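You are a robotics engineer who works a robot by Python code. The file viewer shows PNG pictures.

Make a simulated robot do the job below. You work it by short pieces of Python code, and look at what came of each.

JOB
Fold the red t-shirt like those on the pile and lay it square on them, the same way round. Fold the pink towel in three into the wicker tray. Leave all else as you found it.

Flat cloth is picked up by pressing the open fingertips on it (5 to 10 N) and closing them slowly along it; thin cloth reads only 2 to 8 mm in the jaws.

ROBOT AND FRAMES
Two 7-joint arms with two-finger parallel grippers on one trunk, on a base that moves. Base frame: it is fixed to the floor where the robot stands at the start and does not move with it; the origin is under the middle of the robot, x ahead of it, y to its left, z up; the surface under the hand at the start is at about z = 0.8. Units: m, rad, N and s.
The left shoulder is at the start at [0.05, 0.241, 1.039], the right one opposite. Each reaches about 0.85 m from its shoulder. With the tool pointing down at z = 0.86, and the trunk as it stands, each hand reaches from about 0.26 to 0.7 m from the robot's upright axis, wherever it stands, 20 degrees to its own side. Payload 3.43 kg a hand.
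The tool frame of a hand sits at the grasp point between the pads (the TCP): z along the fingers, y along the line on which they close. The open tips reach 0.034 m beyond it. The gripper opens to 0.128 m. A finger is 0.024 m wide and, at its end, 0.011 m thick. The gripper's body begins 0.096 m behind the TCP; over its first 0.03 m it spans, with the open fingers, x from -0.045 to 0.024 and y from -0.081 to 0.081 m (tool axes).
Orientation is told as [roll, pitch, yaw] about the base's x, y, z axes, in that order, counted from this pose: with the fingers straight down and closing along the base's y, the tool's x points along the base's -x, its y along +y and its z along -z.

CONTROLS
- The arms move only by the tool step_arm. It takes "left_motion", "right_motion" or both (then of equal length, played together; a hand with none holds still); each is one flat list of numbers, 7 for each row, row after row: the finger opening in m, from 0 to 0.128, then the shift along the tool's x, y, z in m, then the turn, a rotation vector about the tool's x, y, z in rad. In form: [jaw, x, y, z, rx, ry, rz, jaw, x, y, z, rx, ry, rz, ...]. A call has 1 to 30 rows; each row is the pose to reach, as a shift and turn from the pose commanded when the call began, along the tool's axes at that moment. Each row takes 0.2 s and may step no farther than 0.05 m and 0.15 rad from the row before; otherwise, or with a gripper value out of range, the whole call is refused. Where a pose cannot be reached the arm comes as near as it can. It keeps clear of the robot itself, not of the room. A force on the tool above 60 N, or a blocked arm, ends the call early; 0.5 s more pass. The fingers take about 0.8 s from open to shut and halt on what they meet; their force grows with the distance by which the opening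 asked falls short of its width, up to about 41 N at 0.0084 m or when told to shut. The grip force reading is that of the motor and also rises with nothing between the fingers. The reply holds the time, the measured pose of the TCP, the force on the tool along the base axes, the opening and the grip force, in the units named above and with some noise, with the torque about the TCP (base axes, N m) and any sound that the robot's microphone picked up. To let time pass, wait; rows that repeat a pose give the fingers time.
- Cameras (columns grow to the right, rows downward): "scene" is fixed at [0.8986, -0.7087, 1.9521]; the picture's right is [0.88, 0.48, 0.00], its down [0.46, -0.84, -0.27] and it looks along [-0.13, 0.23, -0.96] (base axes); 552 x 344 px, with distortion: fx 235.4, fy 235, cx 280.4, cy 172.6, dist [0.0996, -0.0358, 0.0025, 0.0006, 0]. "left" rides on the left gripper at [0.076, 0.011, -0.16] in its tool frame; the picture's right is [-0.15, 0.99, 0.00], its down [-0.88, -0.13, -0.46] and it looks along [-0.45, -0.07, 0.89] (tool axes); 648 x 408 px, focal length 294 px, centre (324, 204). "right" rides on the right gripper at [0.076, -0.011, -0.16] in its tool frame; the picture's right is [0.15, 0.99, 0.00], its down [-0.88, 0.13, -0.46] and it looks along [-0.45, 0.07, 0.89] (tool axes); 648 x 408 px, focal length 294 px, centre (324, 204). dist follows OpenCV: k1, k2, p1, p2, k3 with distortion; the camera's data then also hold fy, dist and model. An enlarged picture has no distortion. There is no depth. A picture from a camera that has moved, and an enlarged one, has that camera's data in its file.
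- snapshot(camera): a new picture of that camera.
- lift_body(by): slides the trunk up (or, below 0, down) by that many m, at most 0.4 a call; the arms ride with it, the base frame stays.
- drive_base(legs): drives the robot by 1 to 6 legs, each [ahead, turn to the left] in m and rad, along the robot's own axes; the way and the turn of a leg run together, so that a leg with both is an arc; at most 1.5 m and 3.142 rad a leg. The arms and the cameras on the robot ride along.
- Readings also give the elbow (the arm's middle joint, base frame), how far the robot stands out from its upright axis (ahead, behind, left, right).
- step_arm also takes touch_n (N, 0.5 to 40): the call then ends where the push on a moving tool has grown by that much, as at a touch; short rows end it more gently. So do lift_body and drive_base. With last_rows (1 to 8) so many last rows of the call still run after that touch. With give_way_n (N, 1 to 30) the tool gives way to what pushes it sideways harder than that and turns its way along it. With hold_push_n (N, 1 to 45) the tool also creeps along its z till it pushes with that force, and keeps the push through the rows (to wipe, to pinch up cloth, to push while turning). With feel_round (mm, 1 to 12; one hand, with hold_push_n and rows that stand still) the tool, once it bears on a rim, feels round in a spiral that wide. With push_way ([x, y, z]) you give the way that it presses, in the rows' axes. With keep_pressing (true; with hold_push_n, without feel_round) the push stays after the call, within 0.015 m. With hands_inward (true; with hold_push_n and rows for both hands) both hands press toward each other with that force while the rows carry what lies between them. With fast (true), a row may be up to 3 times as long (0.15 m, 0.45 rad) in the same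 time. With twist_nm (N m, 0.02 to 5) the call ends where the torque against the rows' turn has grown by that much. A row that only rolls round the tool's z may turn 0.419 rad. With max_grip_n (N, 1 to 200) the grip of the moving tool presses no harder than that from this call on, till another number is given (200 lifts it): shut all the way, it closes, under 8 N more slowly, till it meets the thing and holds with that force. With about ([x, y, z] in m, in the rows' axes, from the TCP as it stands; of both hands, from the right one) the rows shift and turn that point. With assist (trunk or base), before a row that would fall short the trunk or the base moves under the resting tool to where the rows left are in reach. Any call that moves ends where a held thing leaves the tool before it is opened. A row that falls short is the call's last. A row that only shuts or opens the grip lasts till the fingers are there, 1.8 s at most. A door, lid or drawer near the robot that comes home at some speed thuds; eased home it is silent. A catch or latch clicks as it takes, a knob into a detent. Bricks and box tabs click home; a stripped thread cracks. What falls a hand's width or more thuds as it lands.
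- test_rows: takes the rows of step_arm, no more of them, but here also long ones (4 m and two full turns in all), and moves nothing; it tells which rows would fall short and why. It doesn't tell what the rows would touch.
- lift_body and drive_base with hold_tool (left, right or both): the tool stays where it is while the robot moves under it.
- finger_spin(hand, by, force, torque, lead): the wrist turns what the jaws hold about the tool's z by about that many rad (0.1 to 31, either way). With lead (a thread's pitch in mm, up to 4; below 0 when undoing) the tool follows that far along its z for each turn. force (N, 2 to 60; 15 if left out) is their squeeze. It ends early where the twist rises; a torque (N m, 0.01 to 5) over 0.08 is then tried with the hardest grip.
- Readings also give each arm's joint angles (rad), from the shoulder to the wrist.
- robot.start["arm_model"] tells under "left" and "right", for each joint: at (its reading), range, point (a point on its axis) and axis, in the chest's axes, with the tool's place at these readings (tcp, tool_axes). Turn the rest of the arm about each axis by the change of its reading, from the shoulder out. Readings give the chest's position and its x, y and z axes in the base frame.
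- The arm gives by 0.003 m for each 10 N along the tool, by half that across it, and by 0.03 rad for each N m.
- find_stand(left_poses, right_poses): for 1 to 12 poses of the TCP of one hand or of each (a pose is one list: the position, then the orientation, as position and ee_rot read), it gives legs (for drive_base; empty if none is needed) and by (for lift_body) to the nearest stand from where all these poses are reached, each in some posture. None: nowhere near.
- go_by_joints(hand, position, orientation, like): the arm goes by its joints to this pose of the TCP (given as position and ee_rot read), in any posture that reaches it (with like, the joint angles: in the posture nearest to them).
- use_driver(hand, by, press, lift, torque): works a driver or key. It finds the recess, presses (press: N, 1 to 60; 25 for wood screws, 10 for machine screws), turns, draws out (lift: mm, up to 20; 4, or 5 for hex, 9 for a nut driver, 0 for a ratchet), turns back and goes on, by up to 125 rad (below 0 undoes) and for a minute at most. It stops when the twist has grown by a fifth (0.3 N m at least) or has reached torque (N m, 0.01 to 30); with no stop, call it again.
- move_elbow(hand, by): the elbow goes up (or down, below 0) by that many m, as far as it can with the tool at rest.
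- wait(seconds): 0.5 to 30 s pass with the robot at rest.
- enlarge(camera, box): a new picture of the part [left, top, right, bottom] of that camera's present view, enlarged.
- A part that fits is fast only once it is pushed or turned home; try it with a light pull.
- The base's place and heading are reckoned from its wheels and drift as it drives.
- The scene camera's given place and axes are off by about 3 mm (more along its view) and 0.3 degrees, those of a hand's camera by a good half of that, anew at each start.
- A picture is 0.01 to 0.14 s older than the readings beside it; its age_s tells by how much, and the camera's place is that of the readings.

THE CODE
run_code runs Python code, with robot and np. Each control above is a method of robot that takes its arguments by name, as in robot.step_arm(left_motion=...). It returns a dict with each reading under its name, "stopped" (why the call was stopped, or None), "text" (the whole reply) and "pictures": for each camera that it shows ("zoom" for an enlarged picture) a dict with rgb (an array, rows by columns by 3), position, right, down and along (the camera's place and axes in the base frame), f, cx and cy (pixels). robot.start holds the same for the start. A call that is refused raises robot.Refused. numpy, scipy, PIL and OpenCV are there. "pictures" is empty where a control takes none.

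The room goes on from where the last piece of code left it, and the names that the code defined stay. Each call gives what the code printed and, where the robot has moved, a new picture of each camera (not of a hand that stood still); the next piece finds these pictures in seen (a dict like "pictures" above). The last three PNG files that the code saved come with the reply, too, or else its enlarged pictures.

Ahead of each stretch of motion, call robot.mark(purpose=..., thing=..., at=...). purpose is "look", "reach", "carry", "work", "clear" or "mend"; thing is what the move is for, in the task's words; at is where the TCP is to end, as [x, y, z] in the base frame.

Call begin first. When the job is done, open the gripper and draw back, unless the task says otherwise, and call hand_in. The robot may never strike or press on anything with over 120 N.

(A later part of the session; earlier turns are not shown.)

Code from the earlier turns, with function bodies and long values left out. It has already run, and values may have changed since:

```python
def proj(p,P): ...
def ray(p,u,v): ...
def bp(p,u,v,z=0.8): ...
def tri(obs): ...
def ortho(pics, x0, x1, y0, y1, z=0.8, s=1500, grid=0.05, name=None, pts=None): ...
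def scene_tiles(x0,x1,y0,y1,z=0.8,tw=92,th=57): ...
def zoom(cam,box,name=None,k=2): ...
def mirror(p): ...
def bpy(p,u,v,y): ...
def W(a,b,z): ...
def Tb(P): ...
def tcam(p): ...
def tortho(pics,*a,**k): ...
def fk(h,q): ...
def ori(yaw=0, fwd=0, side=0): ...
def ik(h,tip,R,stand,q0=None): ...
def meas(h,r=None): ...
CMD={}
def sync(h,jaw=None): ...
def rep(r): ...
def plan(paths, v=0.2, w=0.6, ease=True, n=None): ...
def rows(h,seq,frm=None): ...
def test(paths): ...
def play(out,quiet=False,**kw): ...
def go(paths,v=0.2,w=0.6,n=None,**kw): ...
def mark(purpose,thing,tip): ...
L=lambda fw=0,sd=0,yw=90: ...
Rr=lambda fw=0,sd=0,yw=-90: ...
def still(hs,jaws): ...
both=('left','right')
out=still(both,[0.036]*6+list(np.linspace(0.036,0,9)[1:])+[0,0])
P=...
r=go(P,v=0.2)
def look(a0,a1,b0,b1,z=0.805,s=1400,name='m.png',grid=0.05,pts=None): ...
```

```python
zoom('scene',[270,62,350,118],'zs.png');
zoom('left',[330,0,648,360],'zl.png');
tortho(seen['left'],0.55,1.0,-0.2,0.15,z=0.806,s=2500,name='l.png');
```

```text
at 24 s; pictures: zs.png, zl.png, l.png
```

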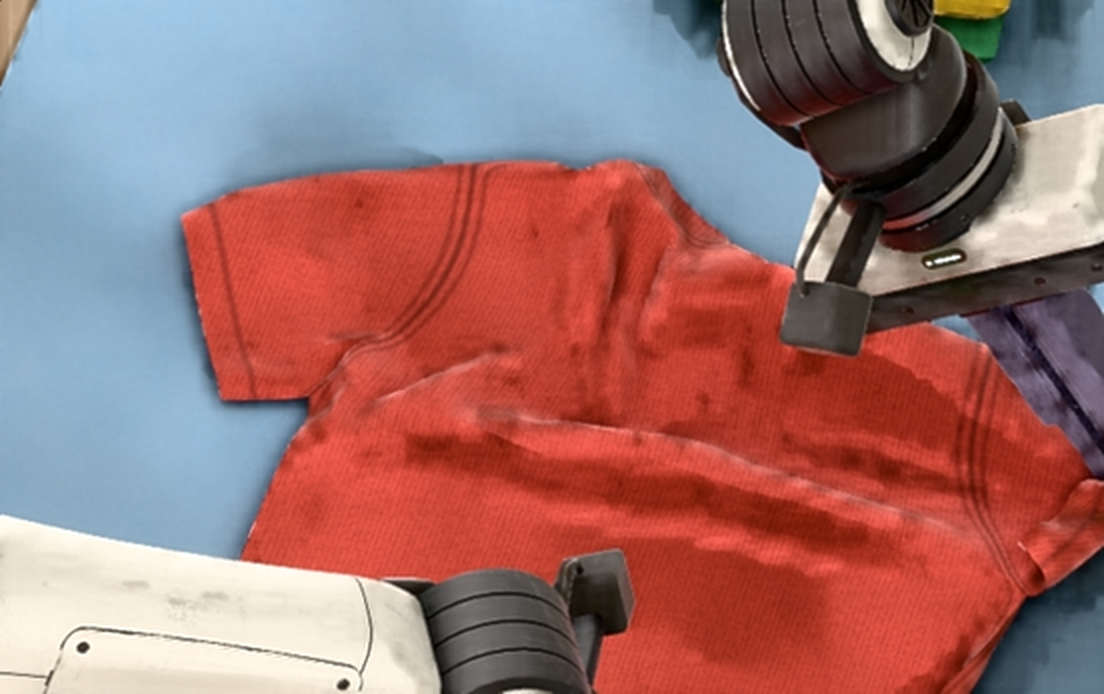

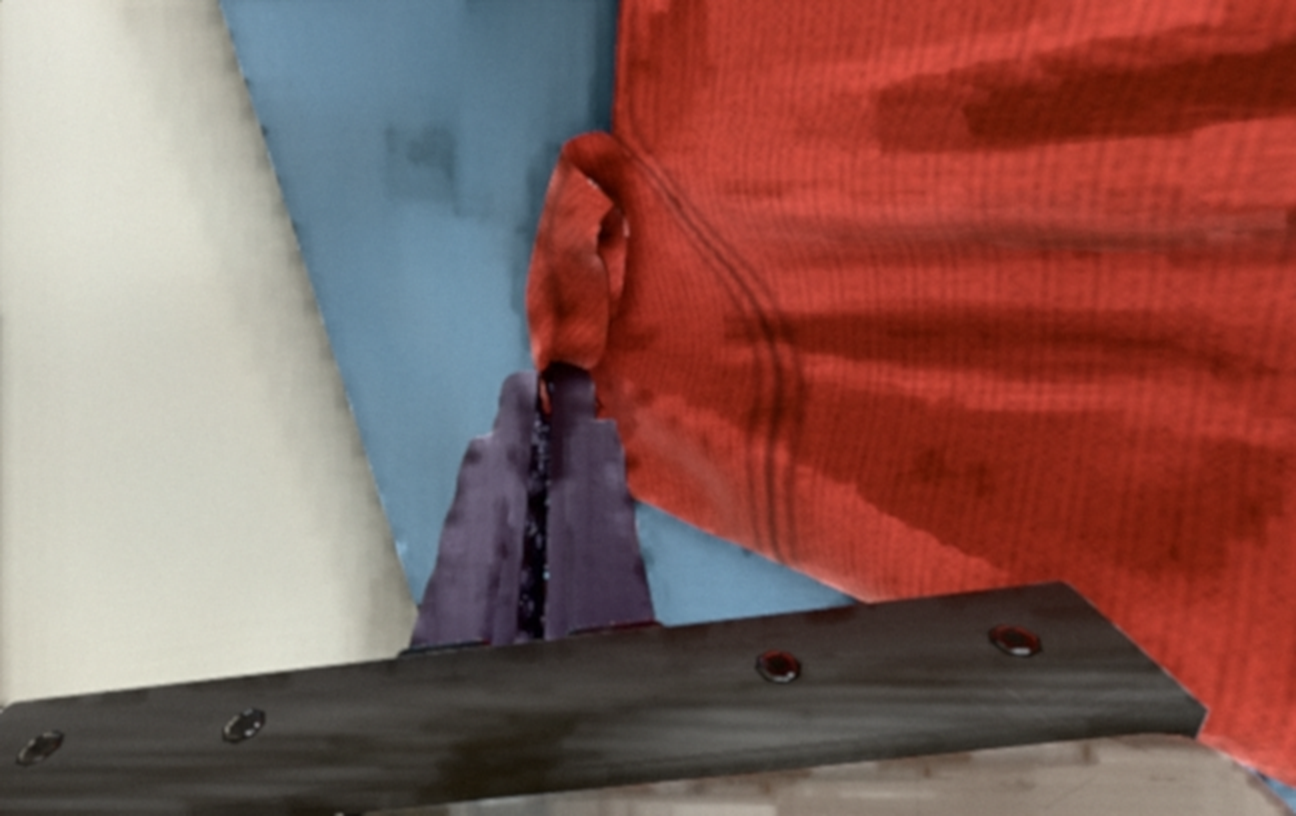

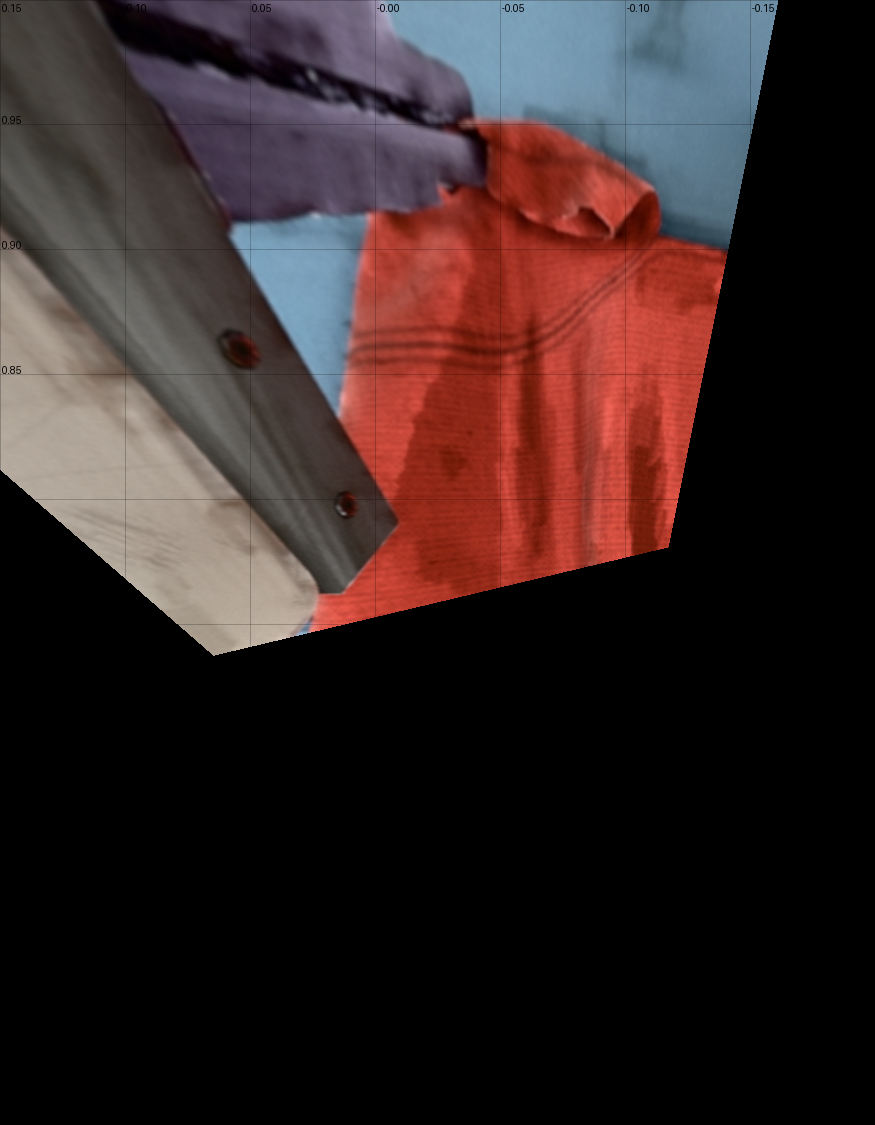

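```python
P={'left':[((0.885,-0.040,0.885),L(34),0),((0.815,-0.038,0.912),L(22),0),((0.745,-0.038,0.875),L(9),0),((0.706,-0.038,0.816),L(0),0)],
   'right':[((0.828,-0.357,0.836),Rr(23),0),((0.815,-0.357,0.846),Rr(16),0),((0.798,-0.357,0.838),Rr(9),0),((0.788,-0.357,0.815),Rr(4),0)]}
test(P)
mark('work','red t-shirt',(0.706,-0.038,0.816))
r=go(P,v=0.11)
T1=look(0.42,0.95,-0.45,0.2,s=1800)
```

```text
every row is in reach
t 27.2 stopped: None
  left tip [ 0.707 -0.038  0.813] z [ 0.     0.005 -1.   ] F [ 0.2 -1.5  1.9] jaw 0.003 grip 40.8 q [ 1.69  0.28 -1.98  1.3  -1.36  1.25 -0.44]
  right tip [ 0.787 -0.358  0.81 ] z [ 0.066 -0.    -0.998] F [0.1 1.1 0.1] jaw 0.0034 grip 41.3 q [ 1.54  0.17 -1.94  0.46 -1.25  1.31 -1.48]
  base [0.1677, -0.0013, -0.004] chest z 1.1481
at 27 s; pictures: scene, right, left, m.png
```

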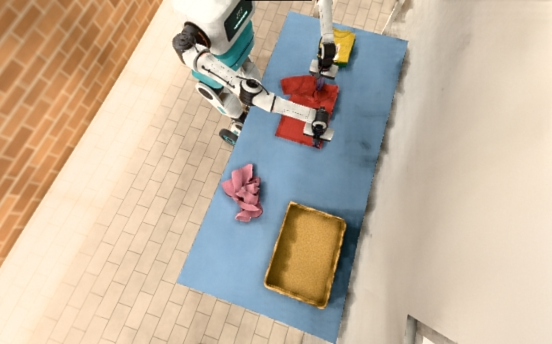

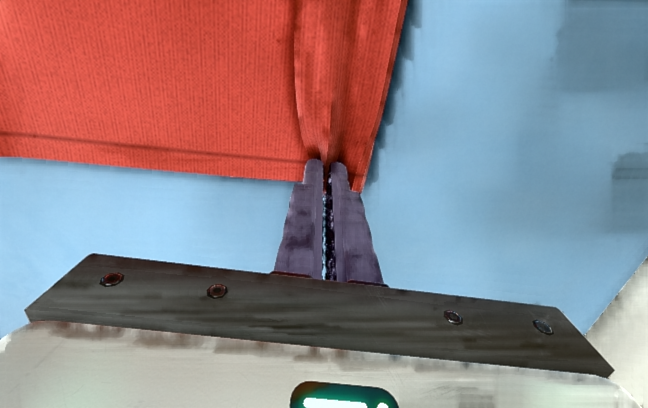

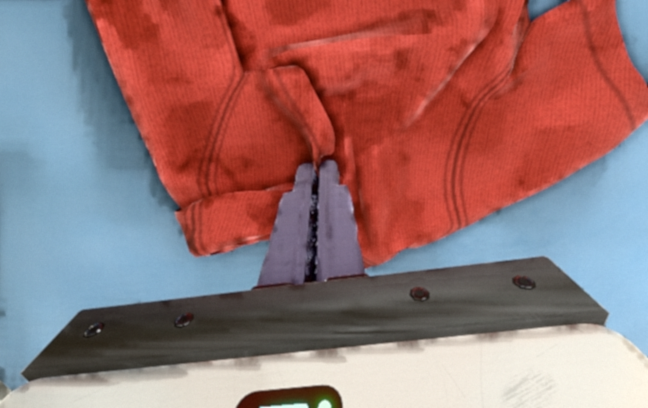

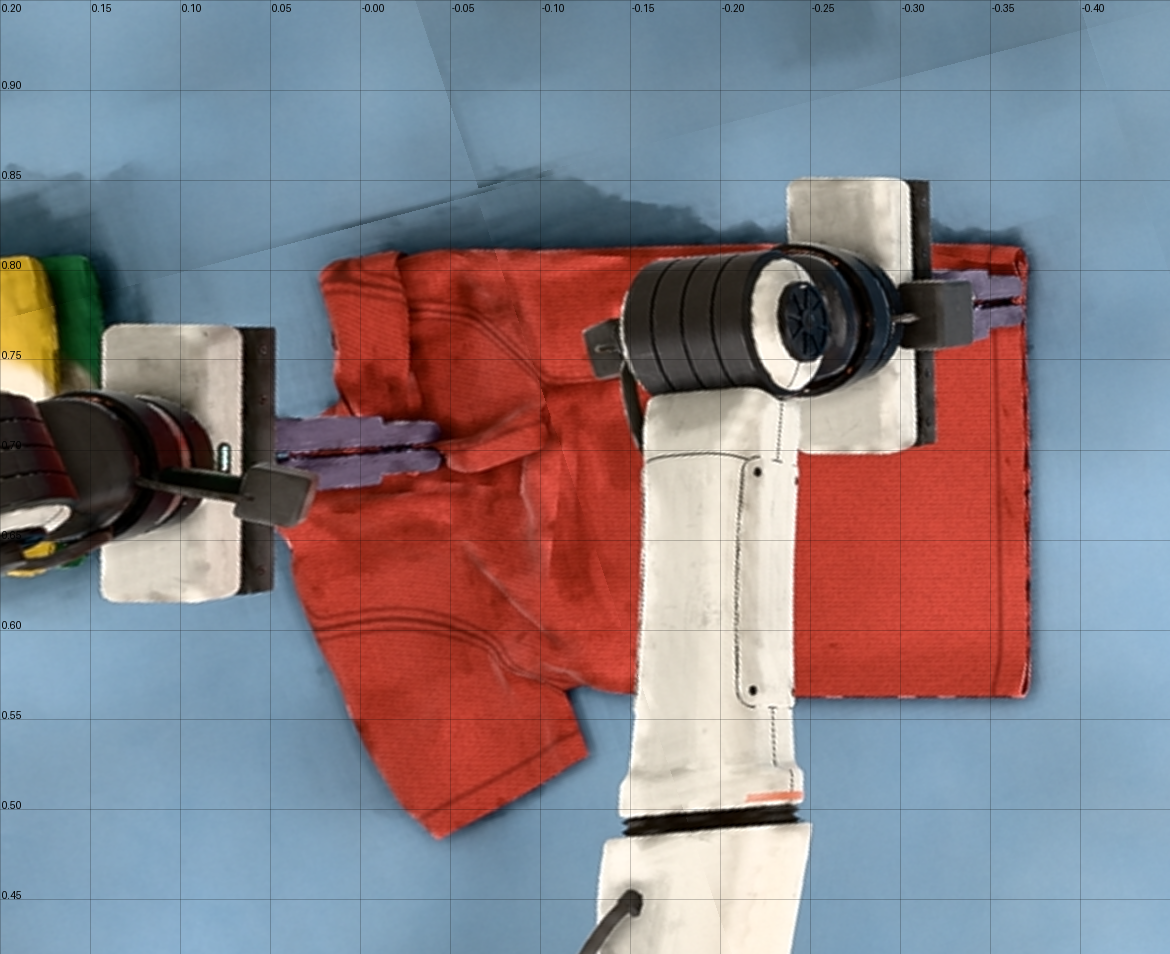

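```python
mark('clear','red t-shirt',(0.686,-0.038,0.85))
s=[(np.array([0.706-0.02*k/4,-0.038,0.8165]),L(),0.04*k/4) for k in range(1,5)]+[(np.array([0.686,-0.038,0.818]),L(),0.042)]
r=play({'left':s},quiet=True)
mark('mend','red t-shirt',(0.785,0.014,0.81))
r=go({'left':[((0.688,-0.036,0.85),L(),0.042),((0.745,-0.005,0.86),L(2),0.042),((0.783,0.014,0.835),L(3),0.042)]},v=0.15)
zoom('left',[160,40,490,270],'zl.png')
tortho(seen['left'] if False else r['pictures']['left'],0.60,0.9,-0.2,0.1,z=0.81,s=3000,grid=0.02,name='l.png');
```

```text
t 30.7 stopped: None
  left tip [0.784 0.013 0.831] z [ 0.045  0.007 -0.999] F [-1.4 -0.4  1.3] jaw 0.0418 grip 0.1 q [ 1.67  0.32 -1.94  1.06 -1.36  1.3  -0.69]
  right tip [ 0.787 -0.358  0.811] z [ 0.066 -0.    -0.998] F [0.4 0.9 0.8] jaw 0.0034 grip 40.7 q [ 1.54  0.17 -1.94  0.45 -1.25  1.31 -1.49]
  base [0.1677, -0.0013, -0.004] chest z 1.1481
Traceback (most recent call last):
  File "code15", line 8, in <module>
    tortho(seen['left'] if False else r['pictures']['left'],0.60,0.9,-0.2,0.1,z=0.81,s=3000,grid=0.02,name='l.png');
                                      ~~~~~~~~~~~~~^^^^^^^^
KeyError: 'left'
at 31 s; pictures: scene, left, zl.png
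```

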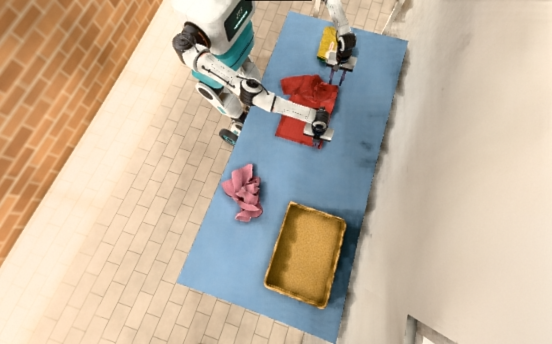

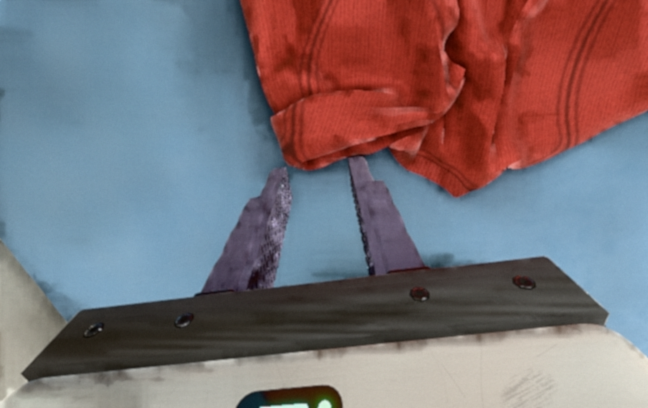

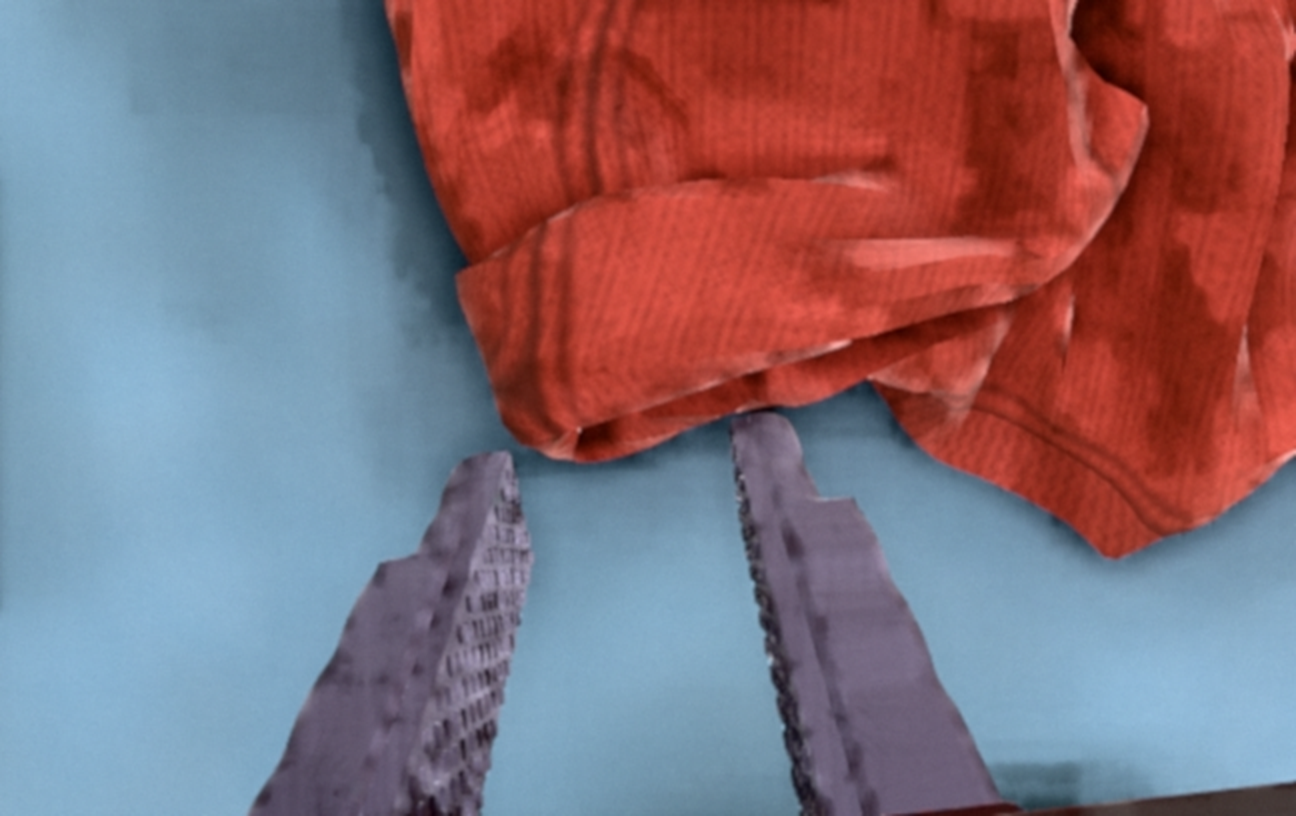

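```python
def snap(c): return robot.snapshot(camera=c)['pictures'][c]
tortho(seen['left'],0.58,0.88,-0.15,0.1,z=0.812,s=3300,grid=0.02,name='l.png')
T1=look(0.58,0.88,-0.15,0.1,z=0.812,s=3300,grid=0.02)
zoom('scene',[290,62,350,112],'zs.png');
```

```text
at 31 s; pictures: l.png, m.png, zs.png
```

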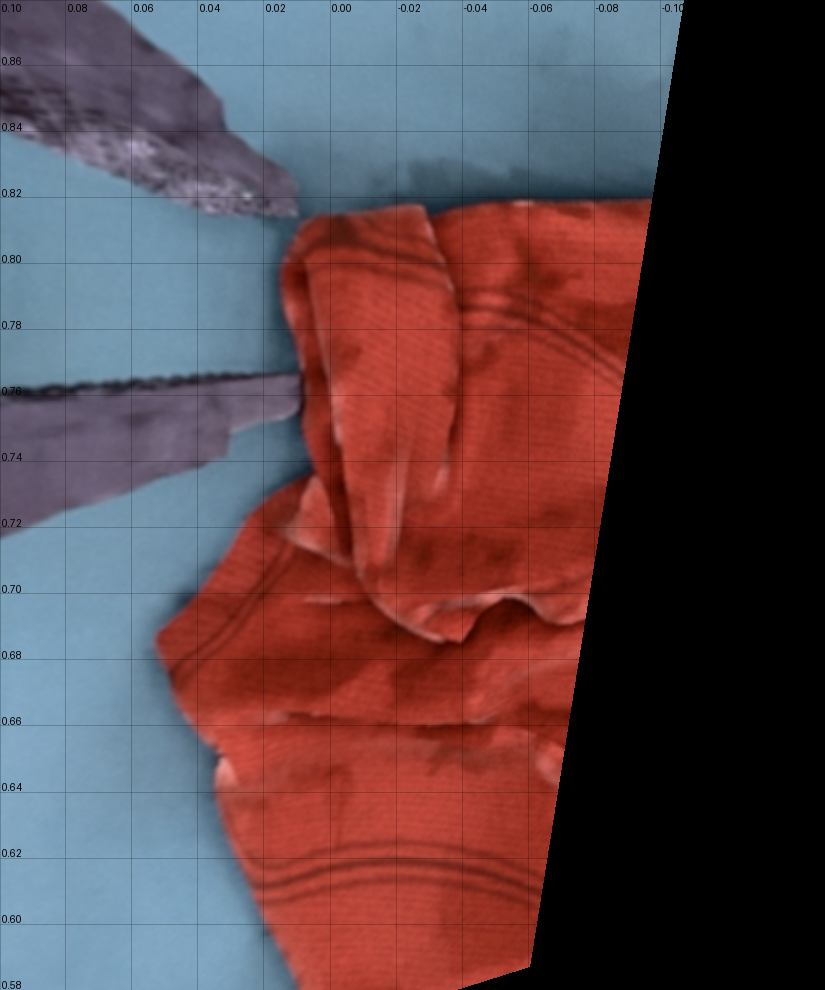

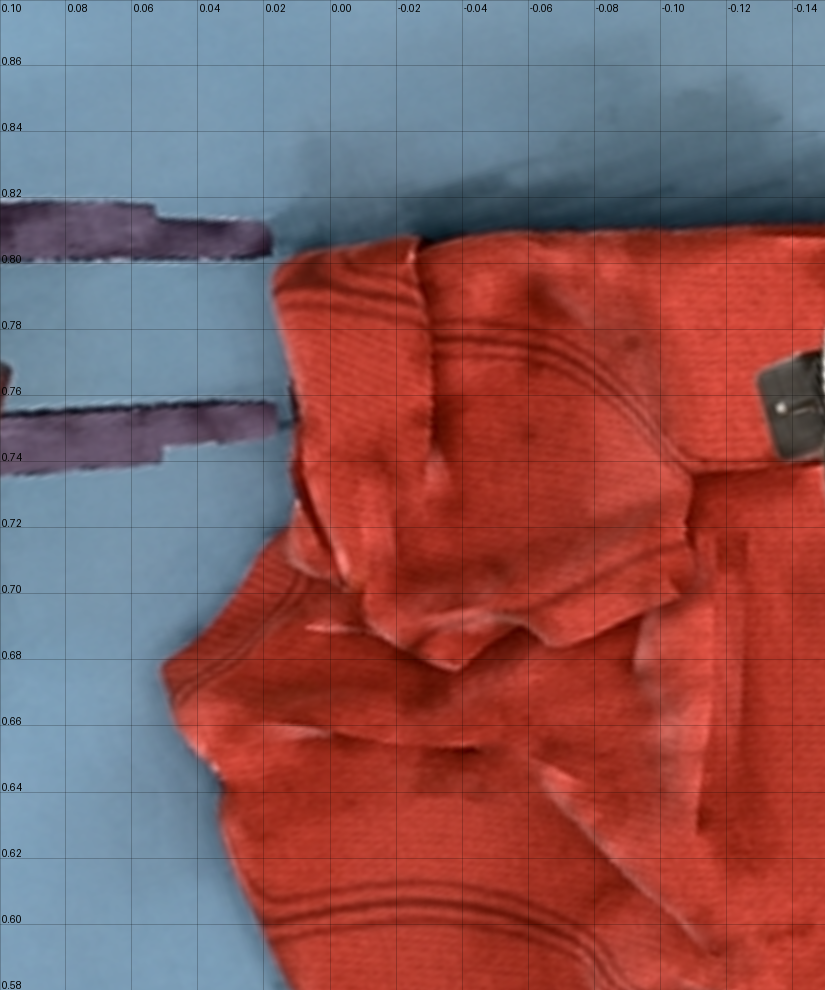

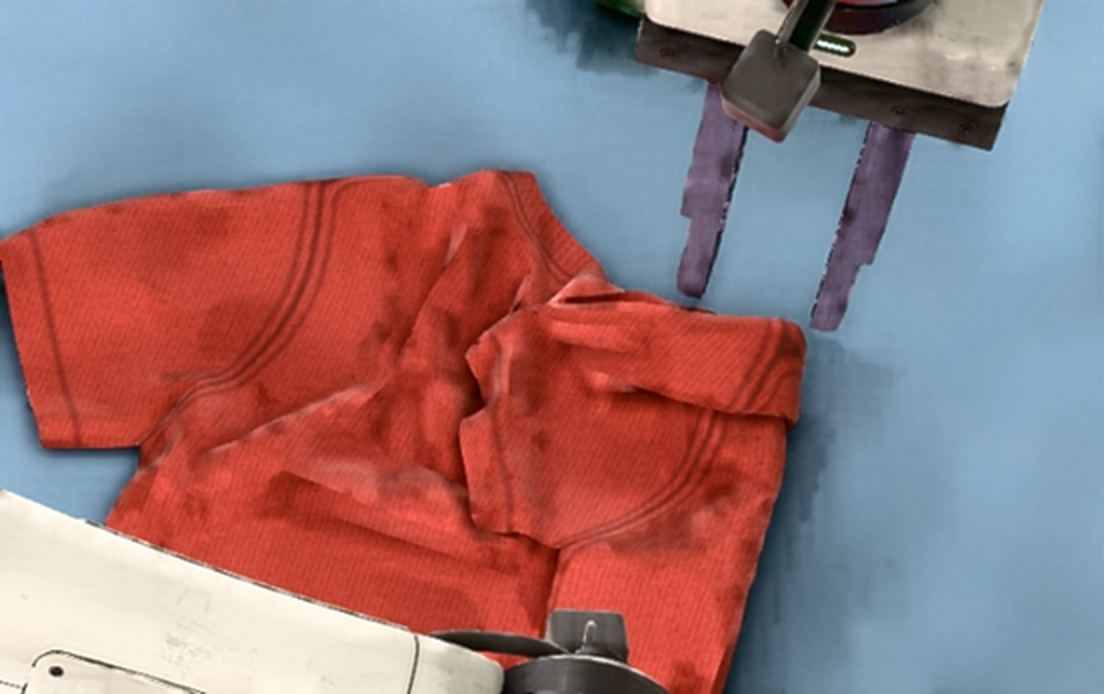

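```python
def pinch(hs,n=7,pre=5,shift=None,steps=8):
    out={}
    for h in hs:
        t,R,j=CMD[h]; sh=np.zeros(3) if shift is None else np.array(shift[h],float)
        out[h]=[(t,R,j)]*pre+[(t+sh*k/steps,R,j*(1-k/steps)) for k in range(1,steps+1)]+[(t+sh,R,0.0)]*2
    r=robot.step_arm(**{h+'_motion':rows(h,s) for h,s in out.items()},hold_push_n=n); rep(r)
    for h in hs: sync(h,0.0)
    return r
mark('mend','red t-shirt',(0.79,0.001,0.805))
r=go({'left':[((0.793,0.001,0.82),L(0),0.042)]},v=0.1,quiet=True)
r=pinch(['left'])
zoom('left',[160,40,490,270],'zl.png');
```

```text
t 41.3 stopped: None
  left tip [0.794 0.    0.803] z [-0.004  0.    -1.   ] F [-0.9  0.6  7.3] jaw 0.0068 grip 7.0 q [ 1.57  0.2  -1.92  0.82 -1.32  1.32 -0.81]
  right tip [ 0.787 -0.358  0.811] z [ 0.068 -0.    -0.998] F [1.2 1.9 0.8] jaw 0.0034 grip 40.8 q [ 1.54  0.17 -1.94  0.45 -1.25  1.31 -1.49]
  base [0.1677, -0.0013, -0.004] chest z 1.1481
at 41 s; pictures: scene, left, zl.png
```

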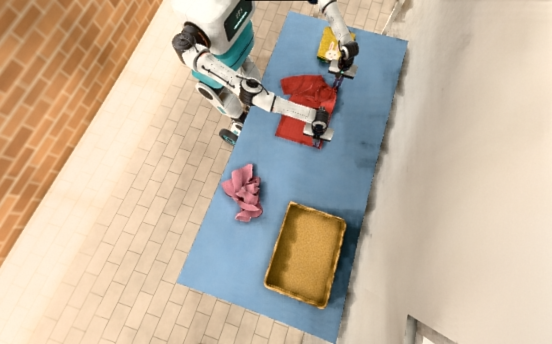

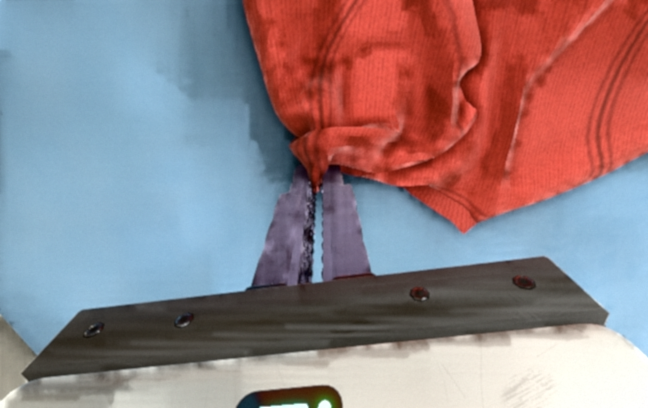

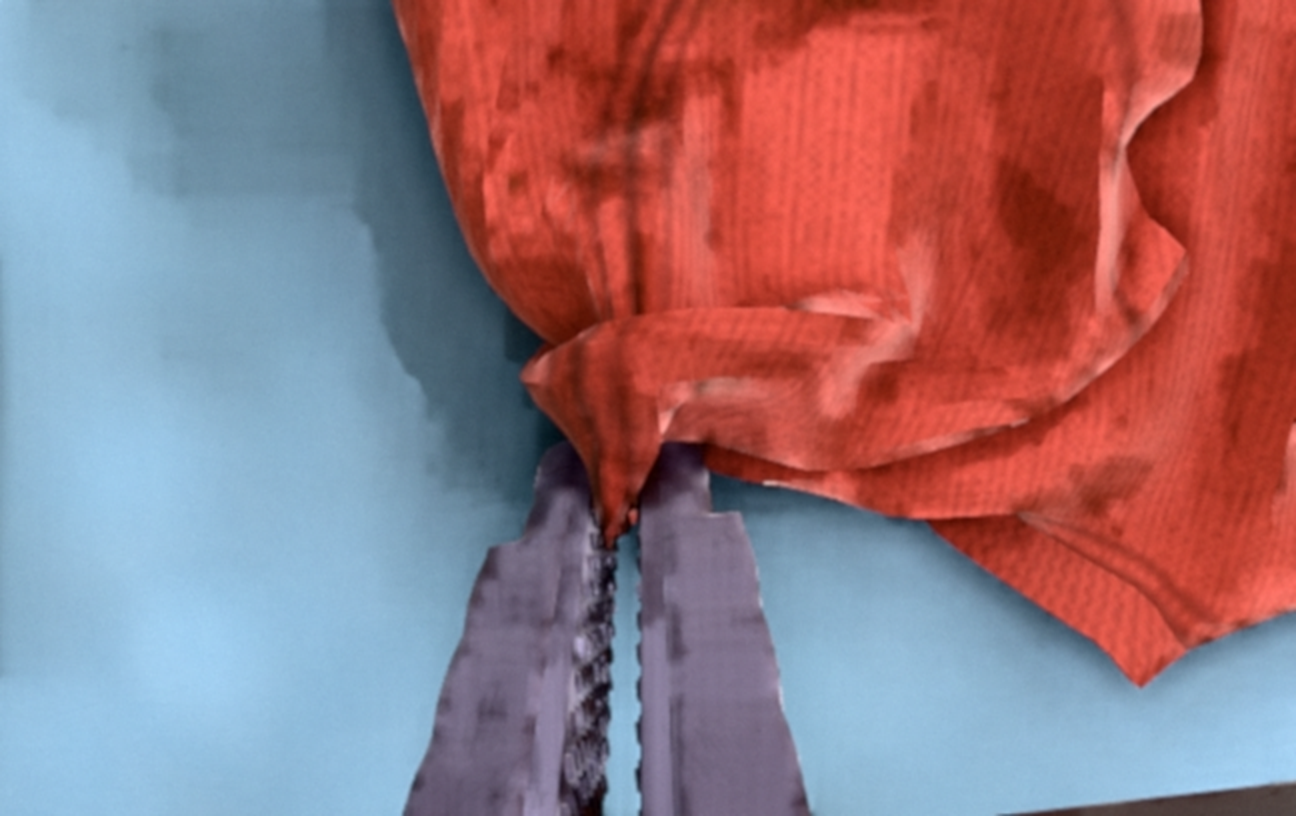

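```python
mark('mend','red t-shirt',(0.855,0.035,0.85))
r=go({'left':[((0.805,0.008,0.835),L(4),0),((0.852,0.032,0.852),L(16),0)]},v=0.08)
zoom('left',[200,20,560,270],'zl.png')
zoom('scene',[285,62,355,118],'zs.png');
```

```text
t 43.1 stopped: None
  left tip [0.851 0.032 0.849] z [ 0.273  0.002 -0.962] F [-1.3 -3.6  1.4] jaw 0.0038 grip 41.0 q [ 1.7   0.36 -1.97  1.07 -1.51  1.14 -0.66]
  right tip [ 0.787 -0.357  0.811] z [ 0.068  0.003 -0.998] F [ 1.   3.6 -0.5] jaw 0.0034 grip 41.0 q [ 1.54  0.17 -1.94  0.45 -1.25  1.31 -1.49]
  base [0.1677, -0.0013, -0.004] chest z 1.148
at 43 s; pictures: scene, left, zl.png, zs.png
```

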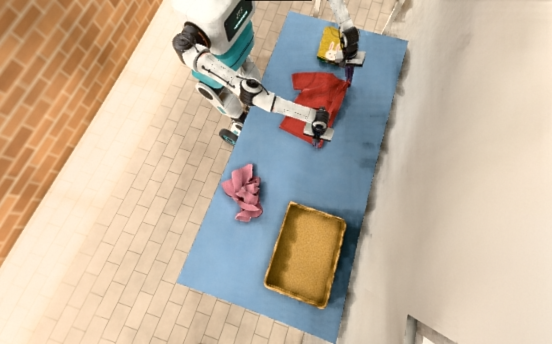

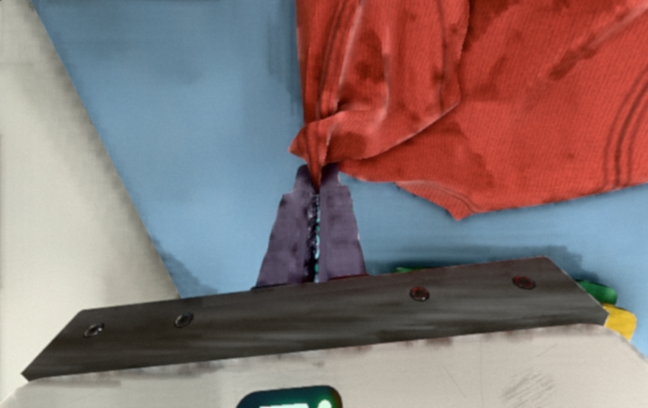

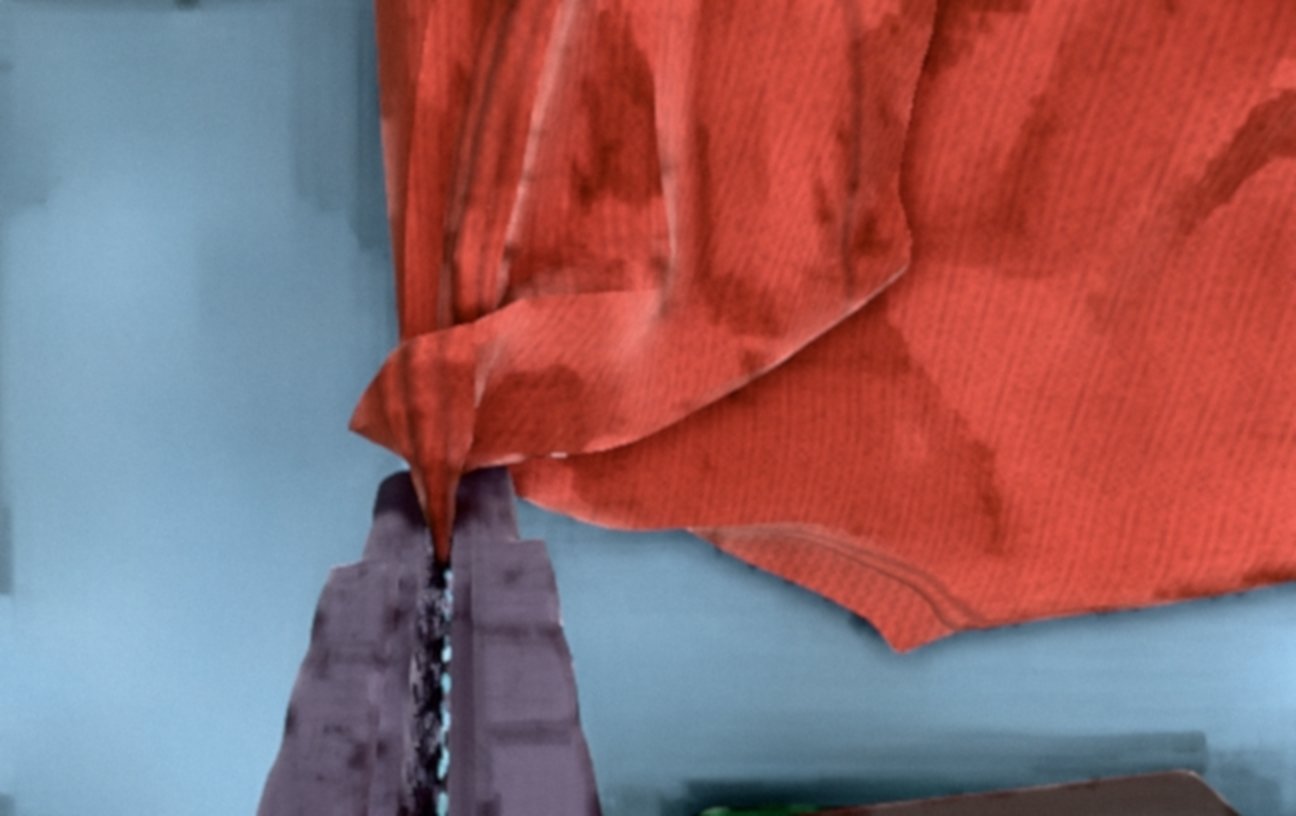

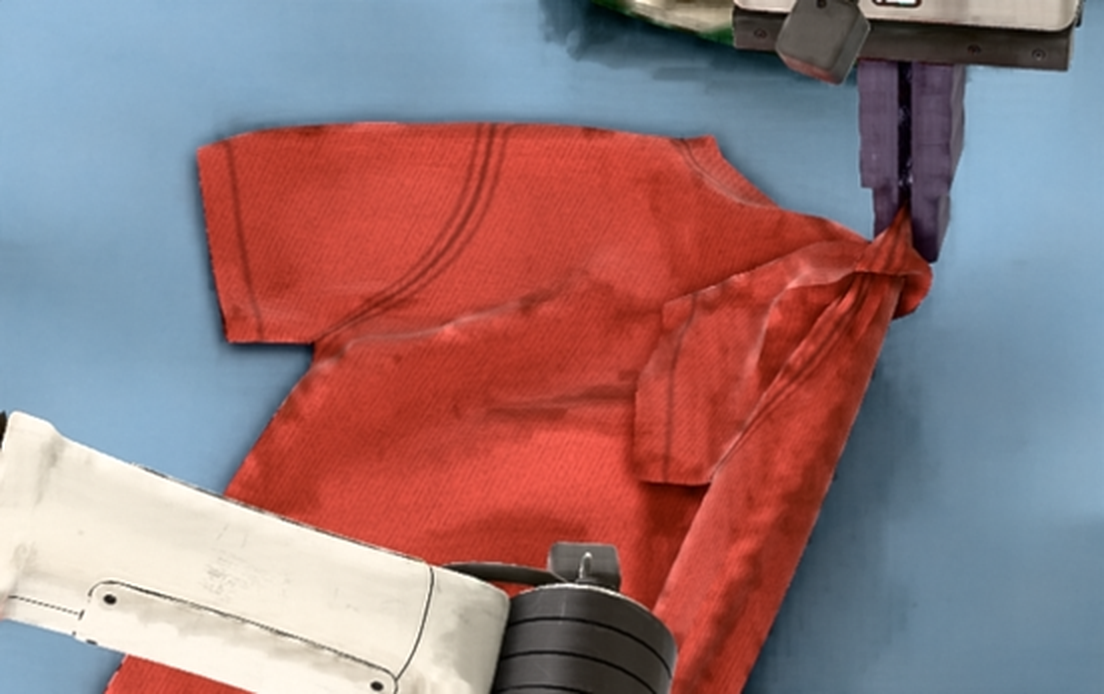

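```python
T1=look(0.45,0.95,-0.45,0.15,s=1900)
tortho(seen['left'],0.55,0.95,-0.15,0.15,z=0.806,s=2600,grid=0.02,name='l.png');
```

```text
at 43 s; pictures: m.png, l.png
```

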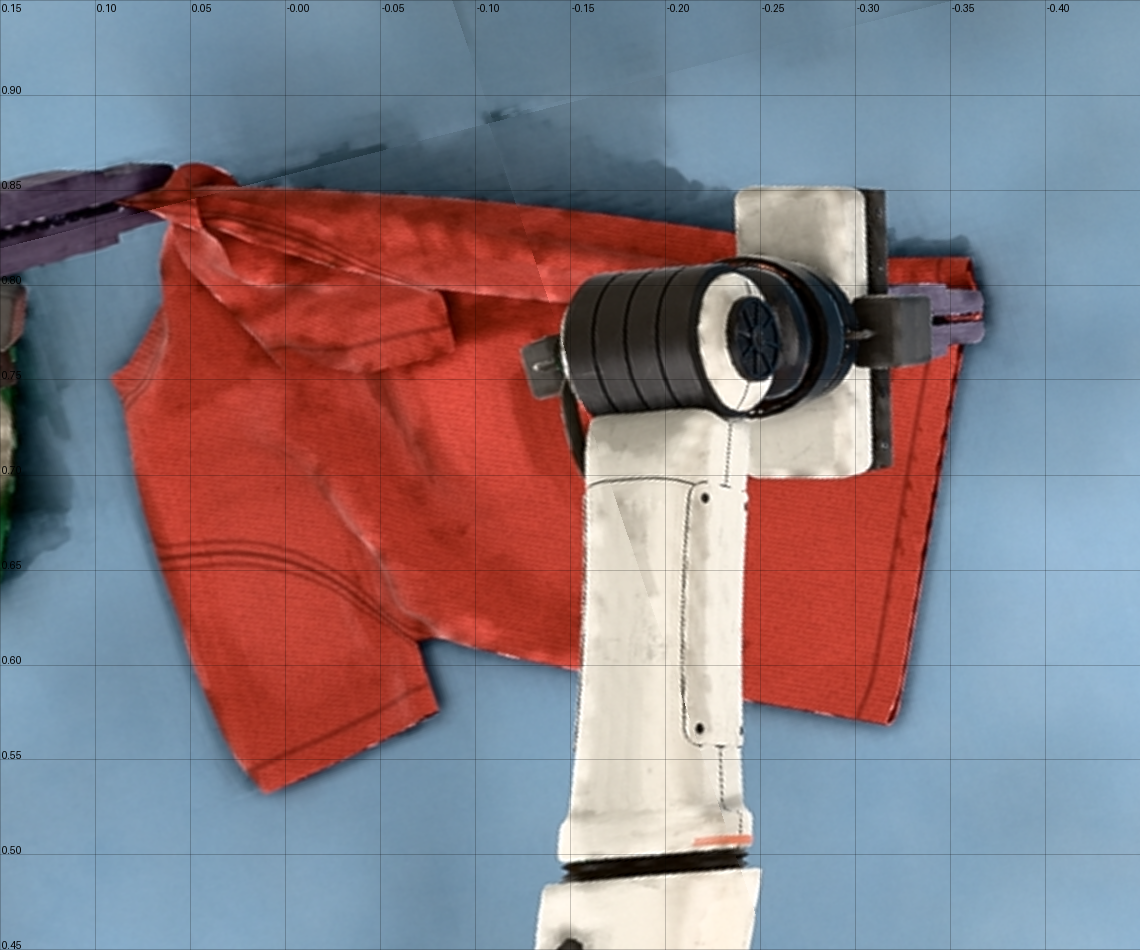

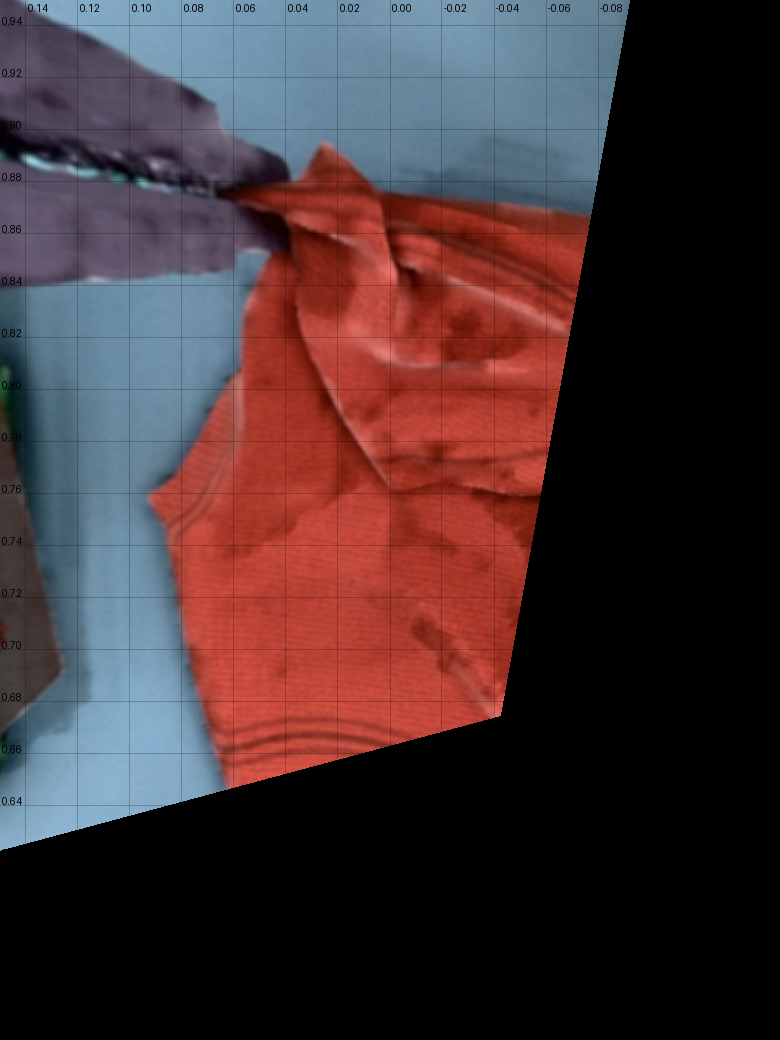

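```python
mark('mend','red t-shirt',(0.85,0.0,0.85))
P={'left':[((0.860,0.026,0.832),L(17),0),((0.862,0.024,0.816),L(17),0),((0.862,0.024,0.817),L(17),0.0)]}
r=go({'left':P['left'][:2]},v=0.08,quiet=True)
t=CMD['left'][0]
r=play({'left':[(t,L(17),0.012),(t,L(17),0.024),(t+[0,0,0.002],L(17),0.036),(t+[0,0,0.004],L(17),0.042),(t+[-0.004,0,0.018],L(17),0.042),(t+[-0.009,-0.002,0.036],L(17),0.042),(t+[-0.012,-0.004,0.046],L(17),0.042)]})
pl=snap('left'); tortho(pl,0.68,0.95,-0.12,0.12,z=0.814,s=3300,grid=0.02,name='l.png')
T1=look(0.68,0.95,-0.12,0.12,z=0.814,s=3300,grid=0.02)
zoom('left',[200,0,500,220],'zl.png');
```

```text
t 47.0 stopped: None
  left tip [0.85  0.021 0.859] z [ 0.295  0.001 -0.956] F [-0.5  0.3 -0.5] jaw 0.0418 grip 0.1 q [ 1.71  0.35 -1.96  1.1  -1.54  1.15 -0.62]
  right tip [ 0.787 -0.358  0.81 ] z [ 0.066 -0.    -0.998] F [-0.2  1.6 -0.6] jaw 0.0034 grip 41.0 q [ 1.54  0.17 -1.94  0.45 -1.25  1.31 -1.49]
  base [0.1677, -0.0013, -0.004] chest z 1.148
at 48 s; pictures: scene, left, l.png, m.png, zl.png
```

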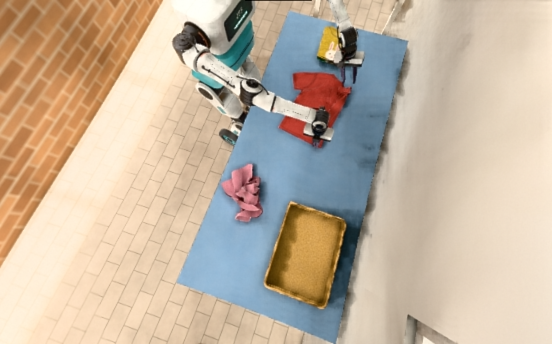

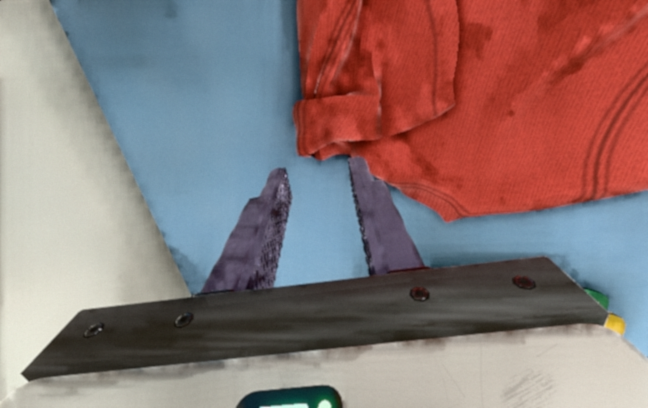

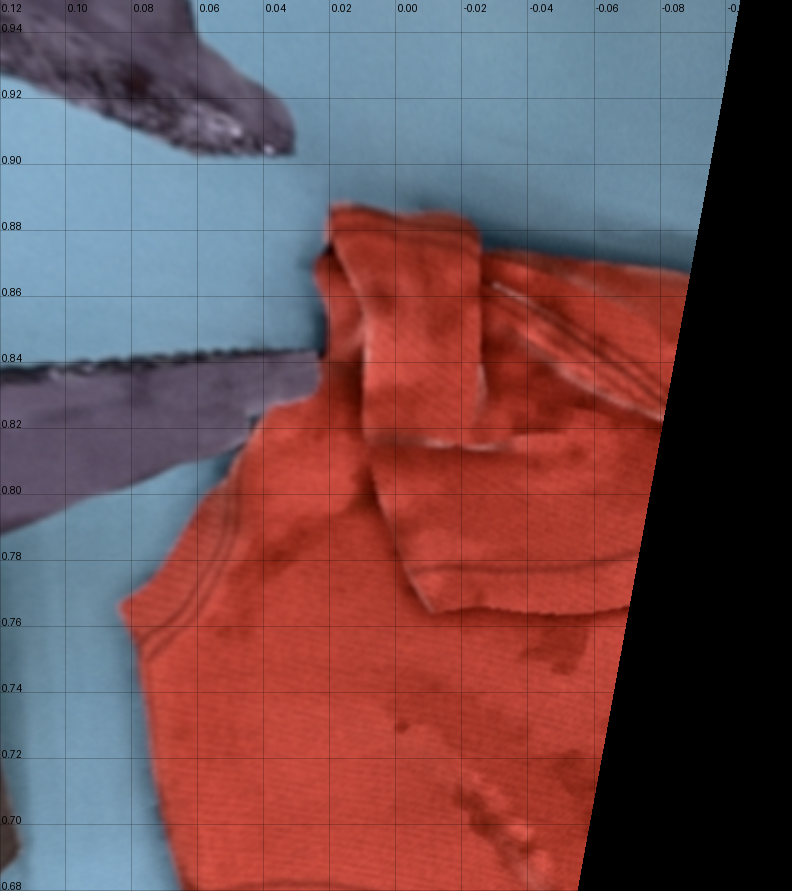

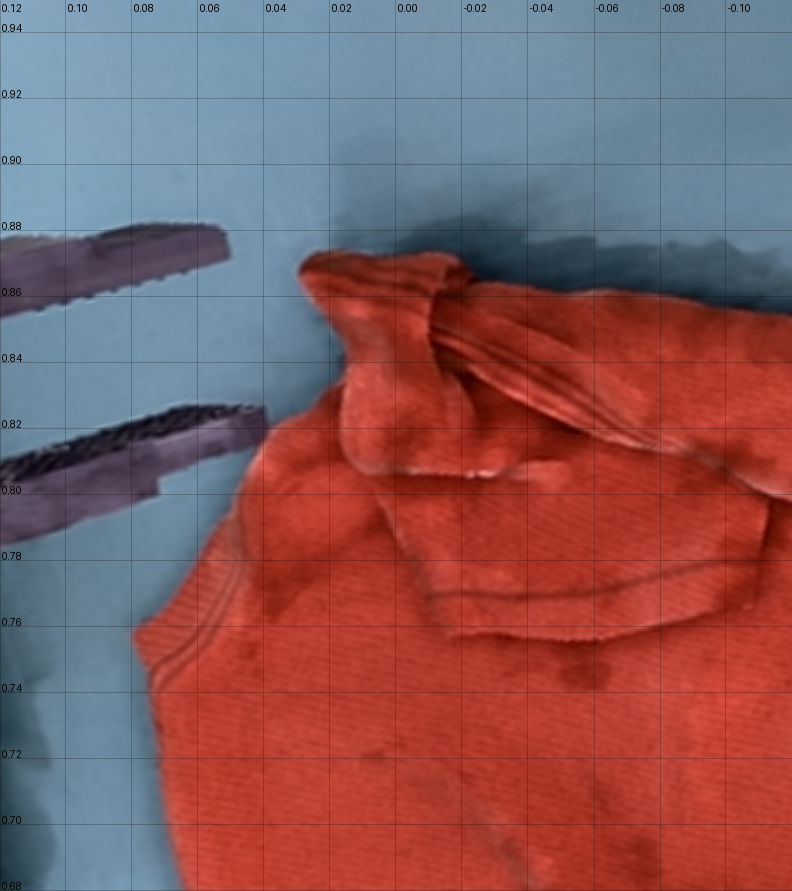

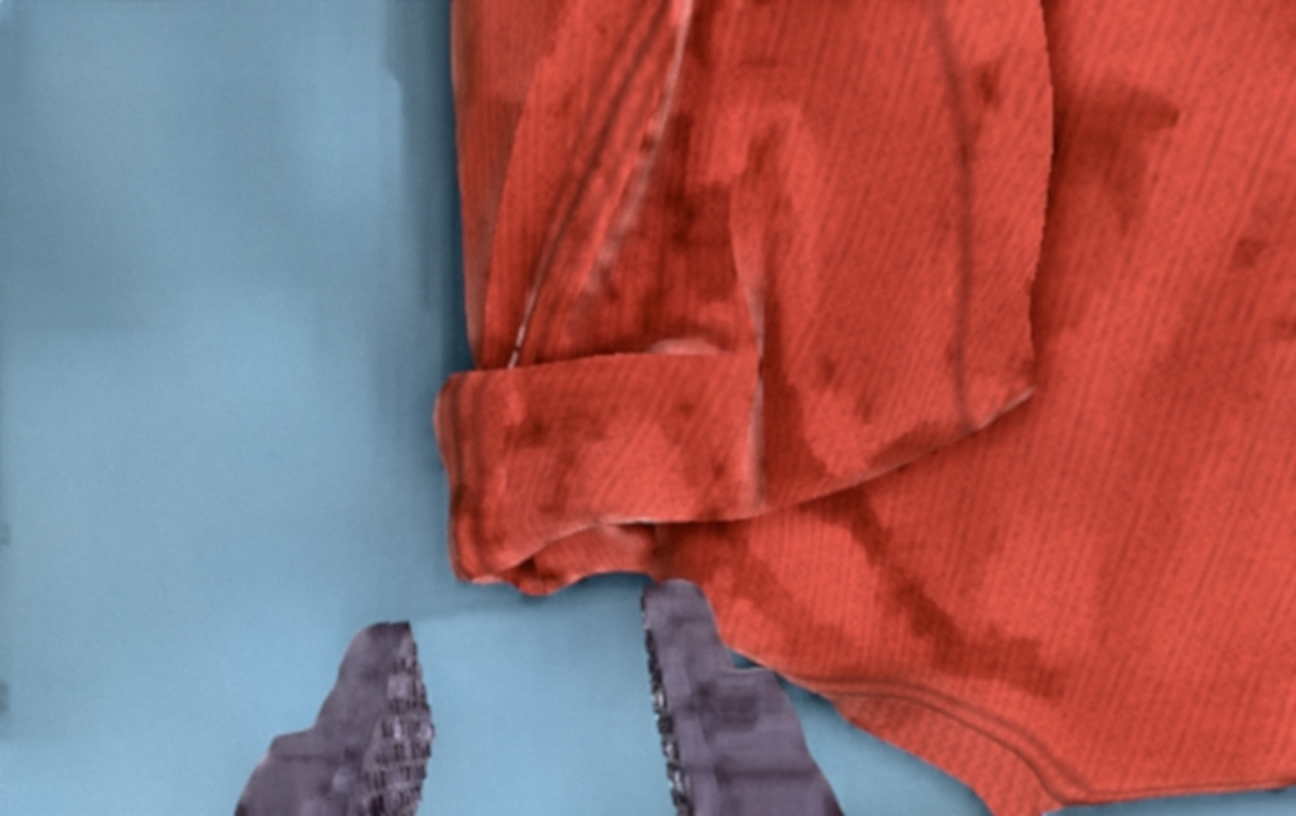

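```python
mark('mend','red t-shirt',(0.875,0.06,0.813))
r=go({'left':[((0.853,-0.03,0.852),L(17,0,80),0.012),((0.855,-0.048,0.832),L(17,0,80),0.004),((0.856,-0.046,0.813),L(17,0,80),0.004)]},v=0.1)
r=go({'left':[((0.874,0.055,0.812),L(18,0,80),0.004)]},v=0.06)
zoom('left',[200,0,500,220],'zl.png');
T1=look(0.68,0.95,-0.12,0.12,z=0.81,s=3300,grid=0.02)
```

```text
t 49.7 stopped: None
  left tip [ 0.856 -0.046  0.81 ] z [ 0.293  0.006 -0.956] F [-0.3 -0.1  2.3] jaw 0.0034 grip 0.0 q [ 1.58  0.1  -1.95  0.8  -1.54  1.12 -0.82]
  right tip [ 0.787 -0.358  0.81 ] z [ 0.066 -0.    -0.998] F [ 0.   0.7 -0.6] jaw 0.0034 grip 40.7 q [ 1.54  0.17 -1.94  0.45 -1.25  1.31 -1.49]
  base [0.1677, -0.0013, -0.004] chest z 1.148
t 52.0 stopped: None
  left tip [0.873 0.056 0.809] z [ 0.312  0.001 -0.95 ] F [ 1.5 -2.9 -0.9] jaw 0.0034 grip 0.0 q [ 1.62  0.37 -2.    1.   -1.56  1.03 -0.88]
  right tip [ 0.787 -0.358  0.81 ] z [ 0.066 -0.    -0.998] F [-0.   0.9  0. ] jaw 0.0034 grip 40.8 q [ 1.53  0.17 -1.93  0.45 -1.26  1.32 -1.49]
  base [0.1677, -0.0013, -0.004] chest z 1.1486
at 52 s; pictures: scene, left, zl.png, m.png
```

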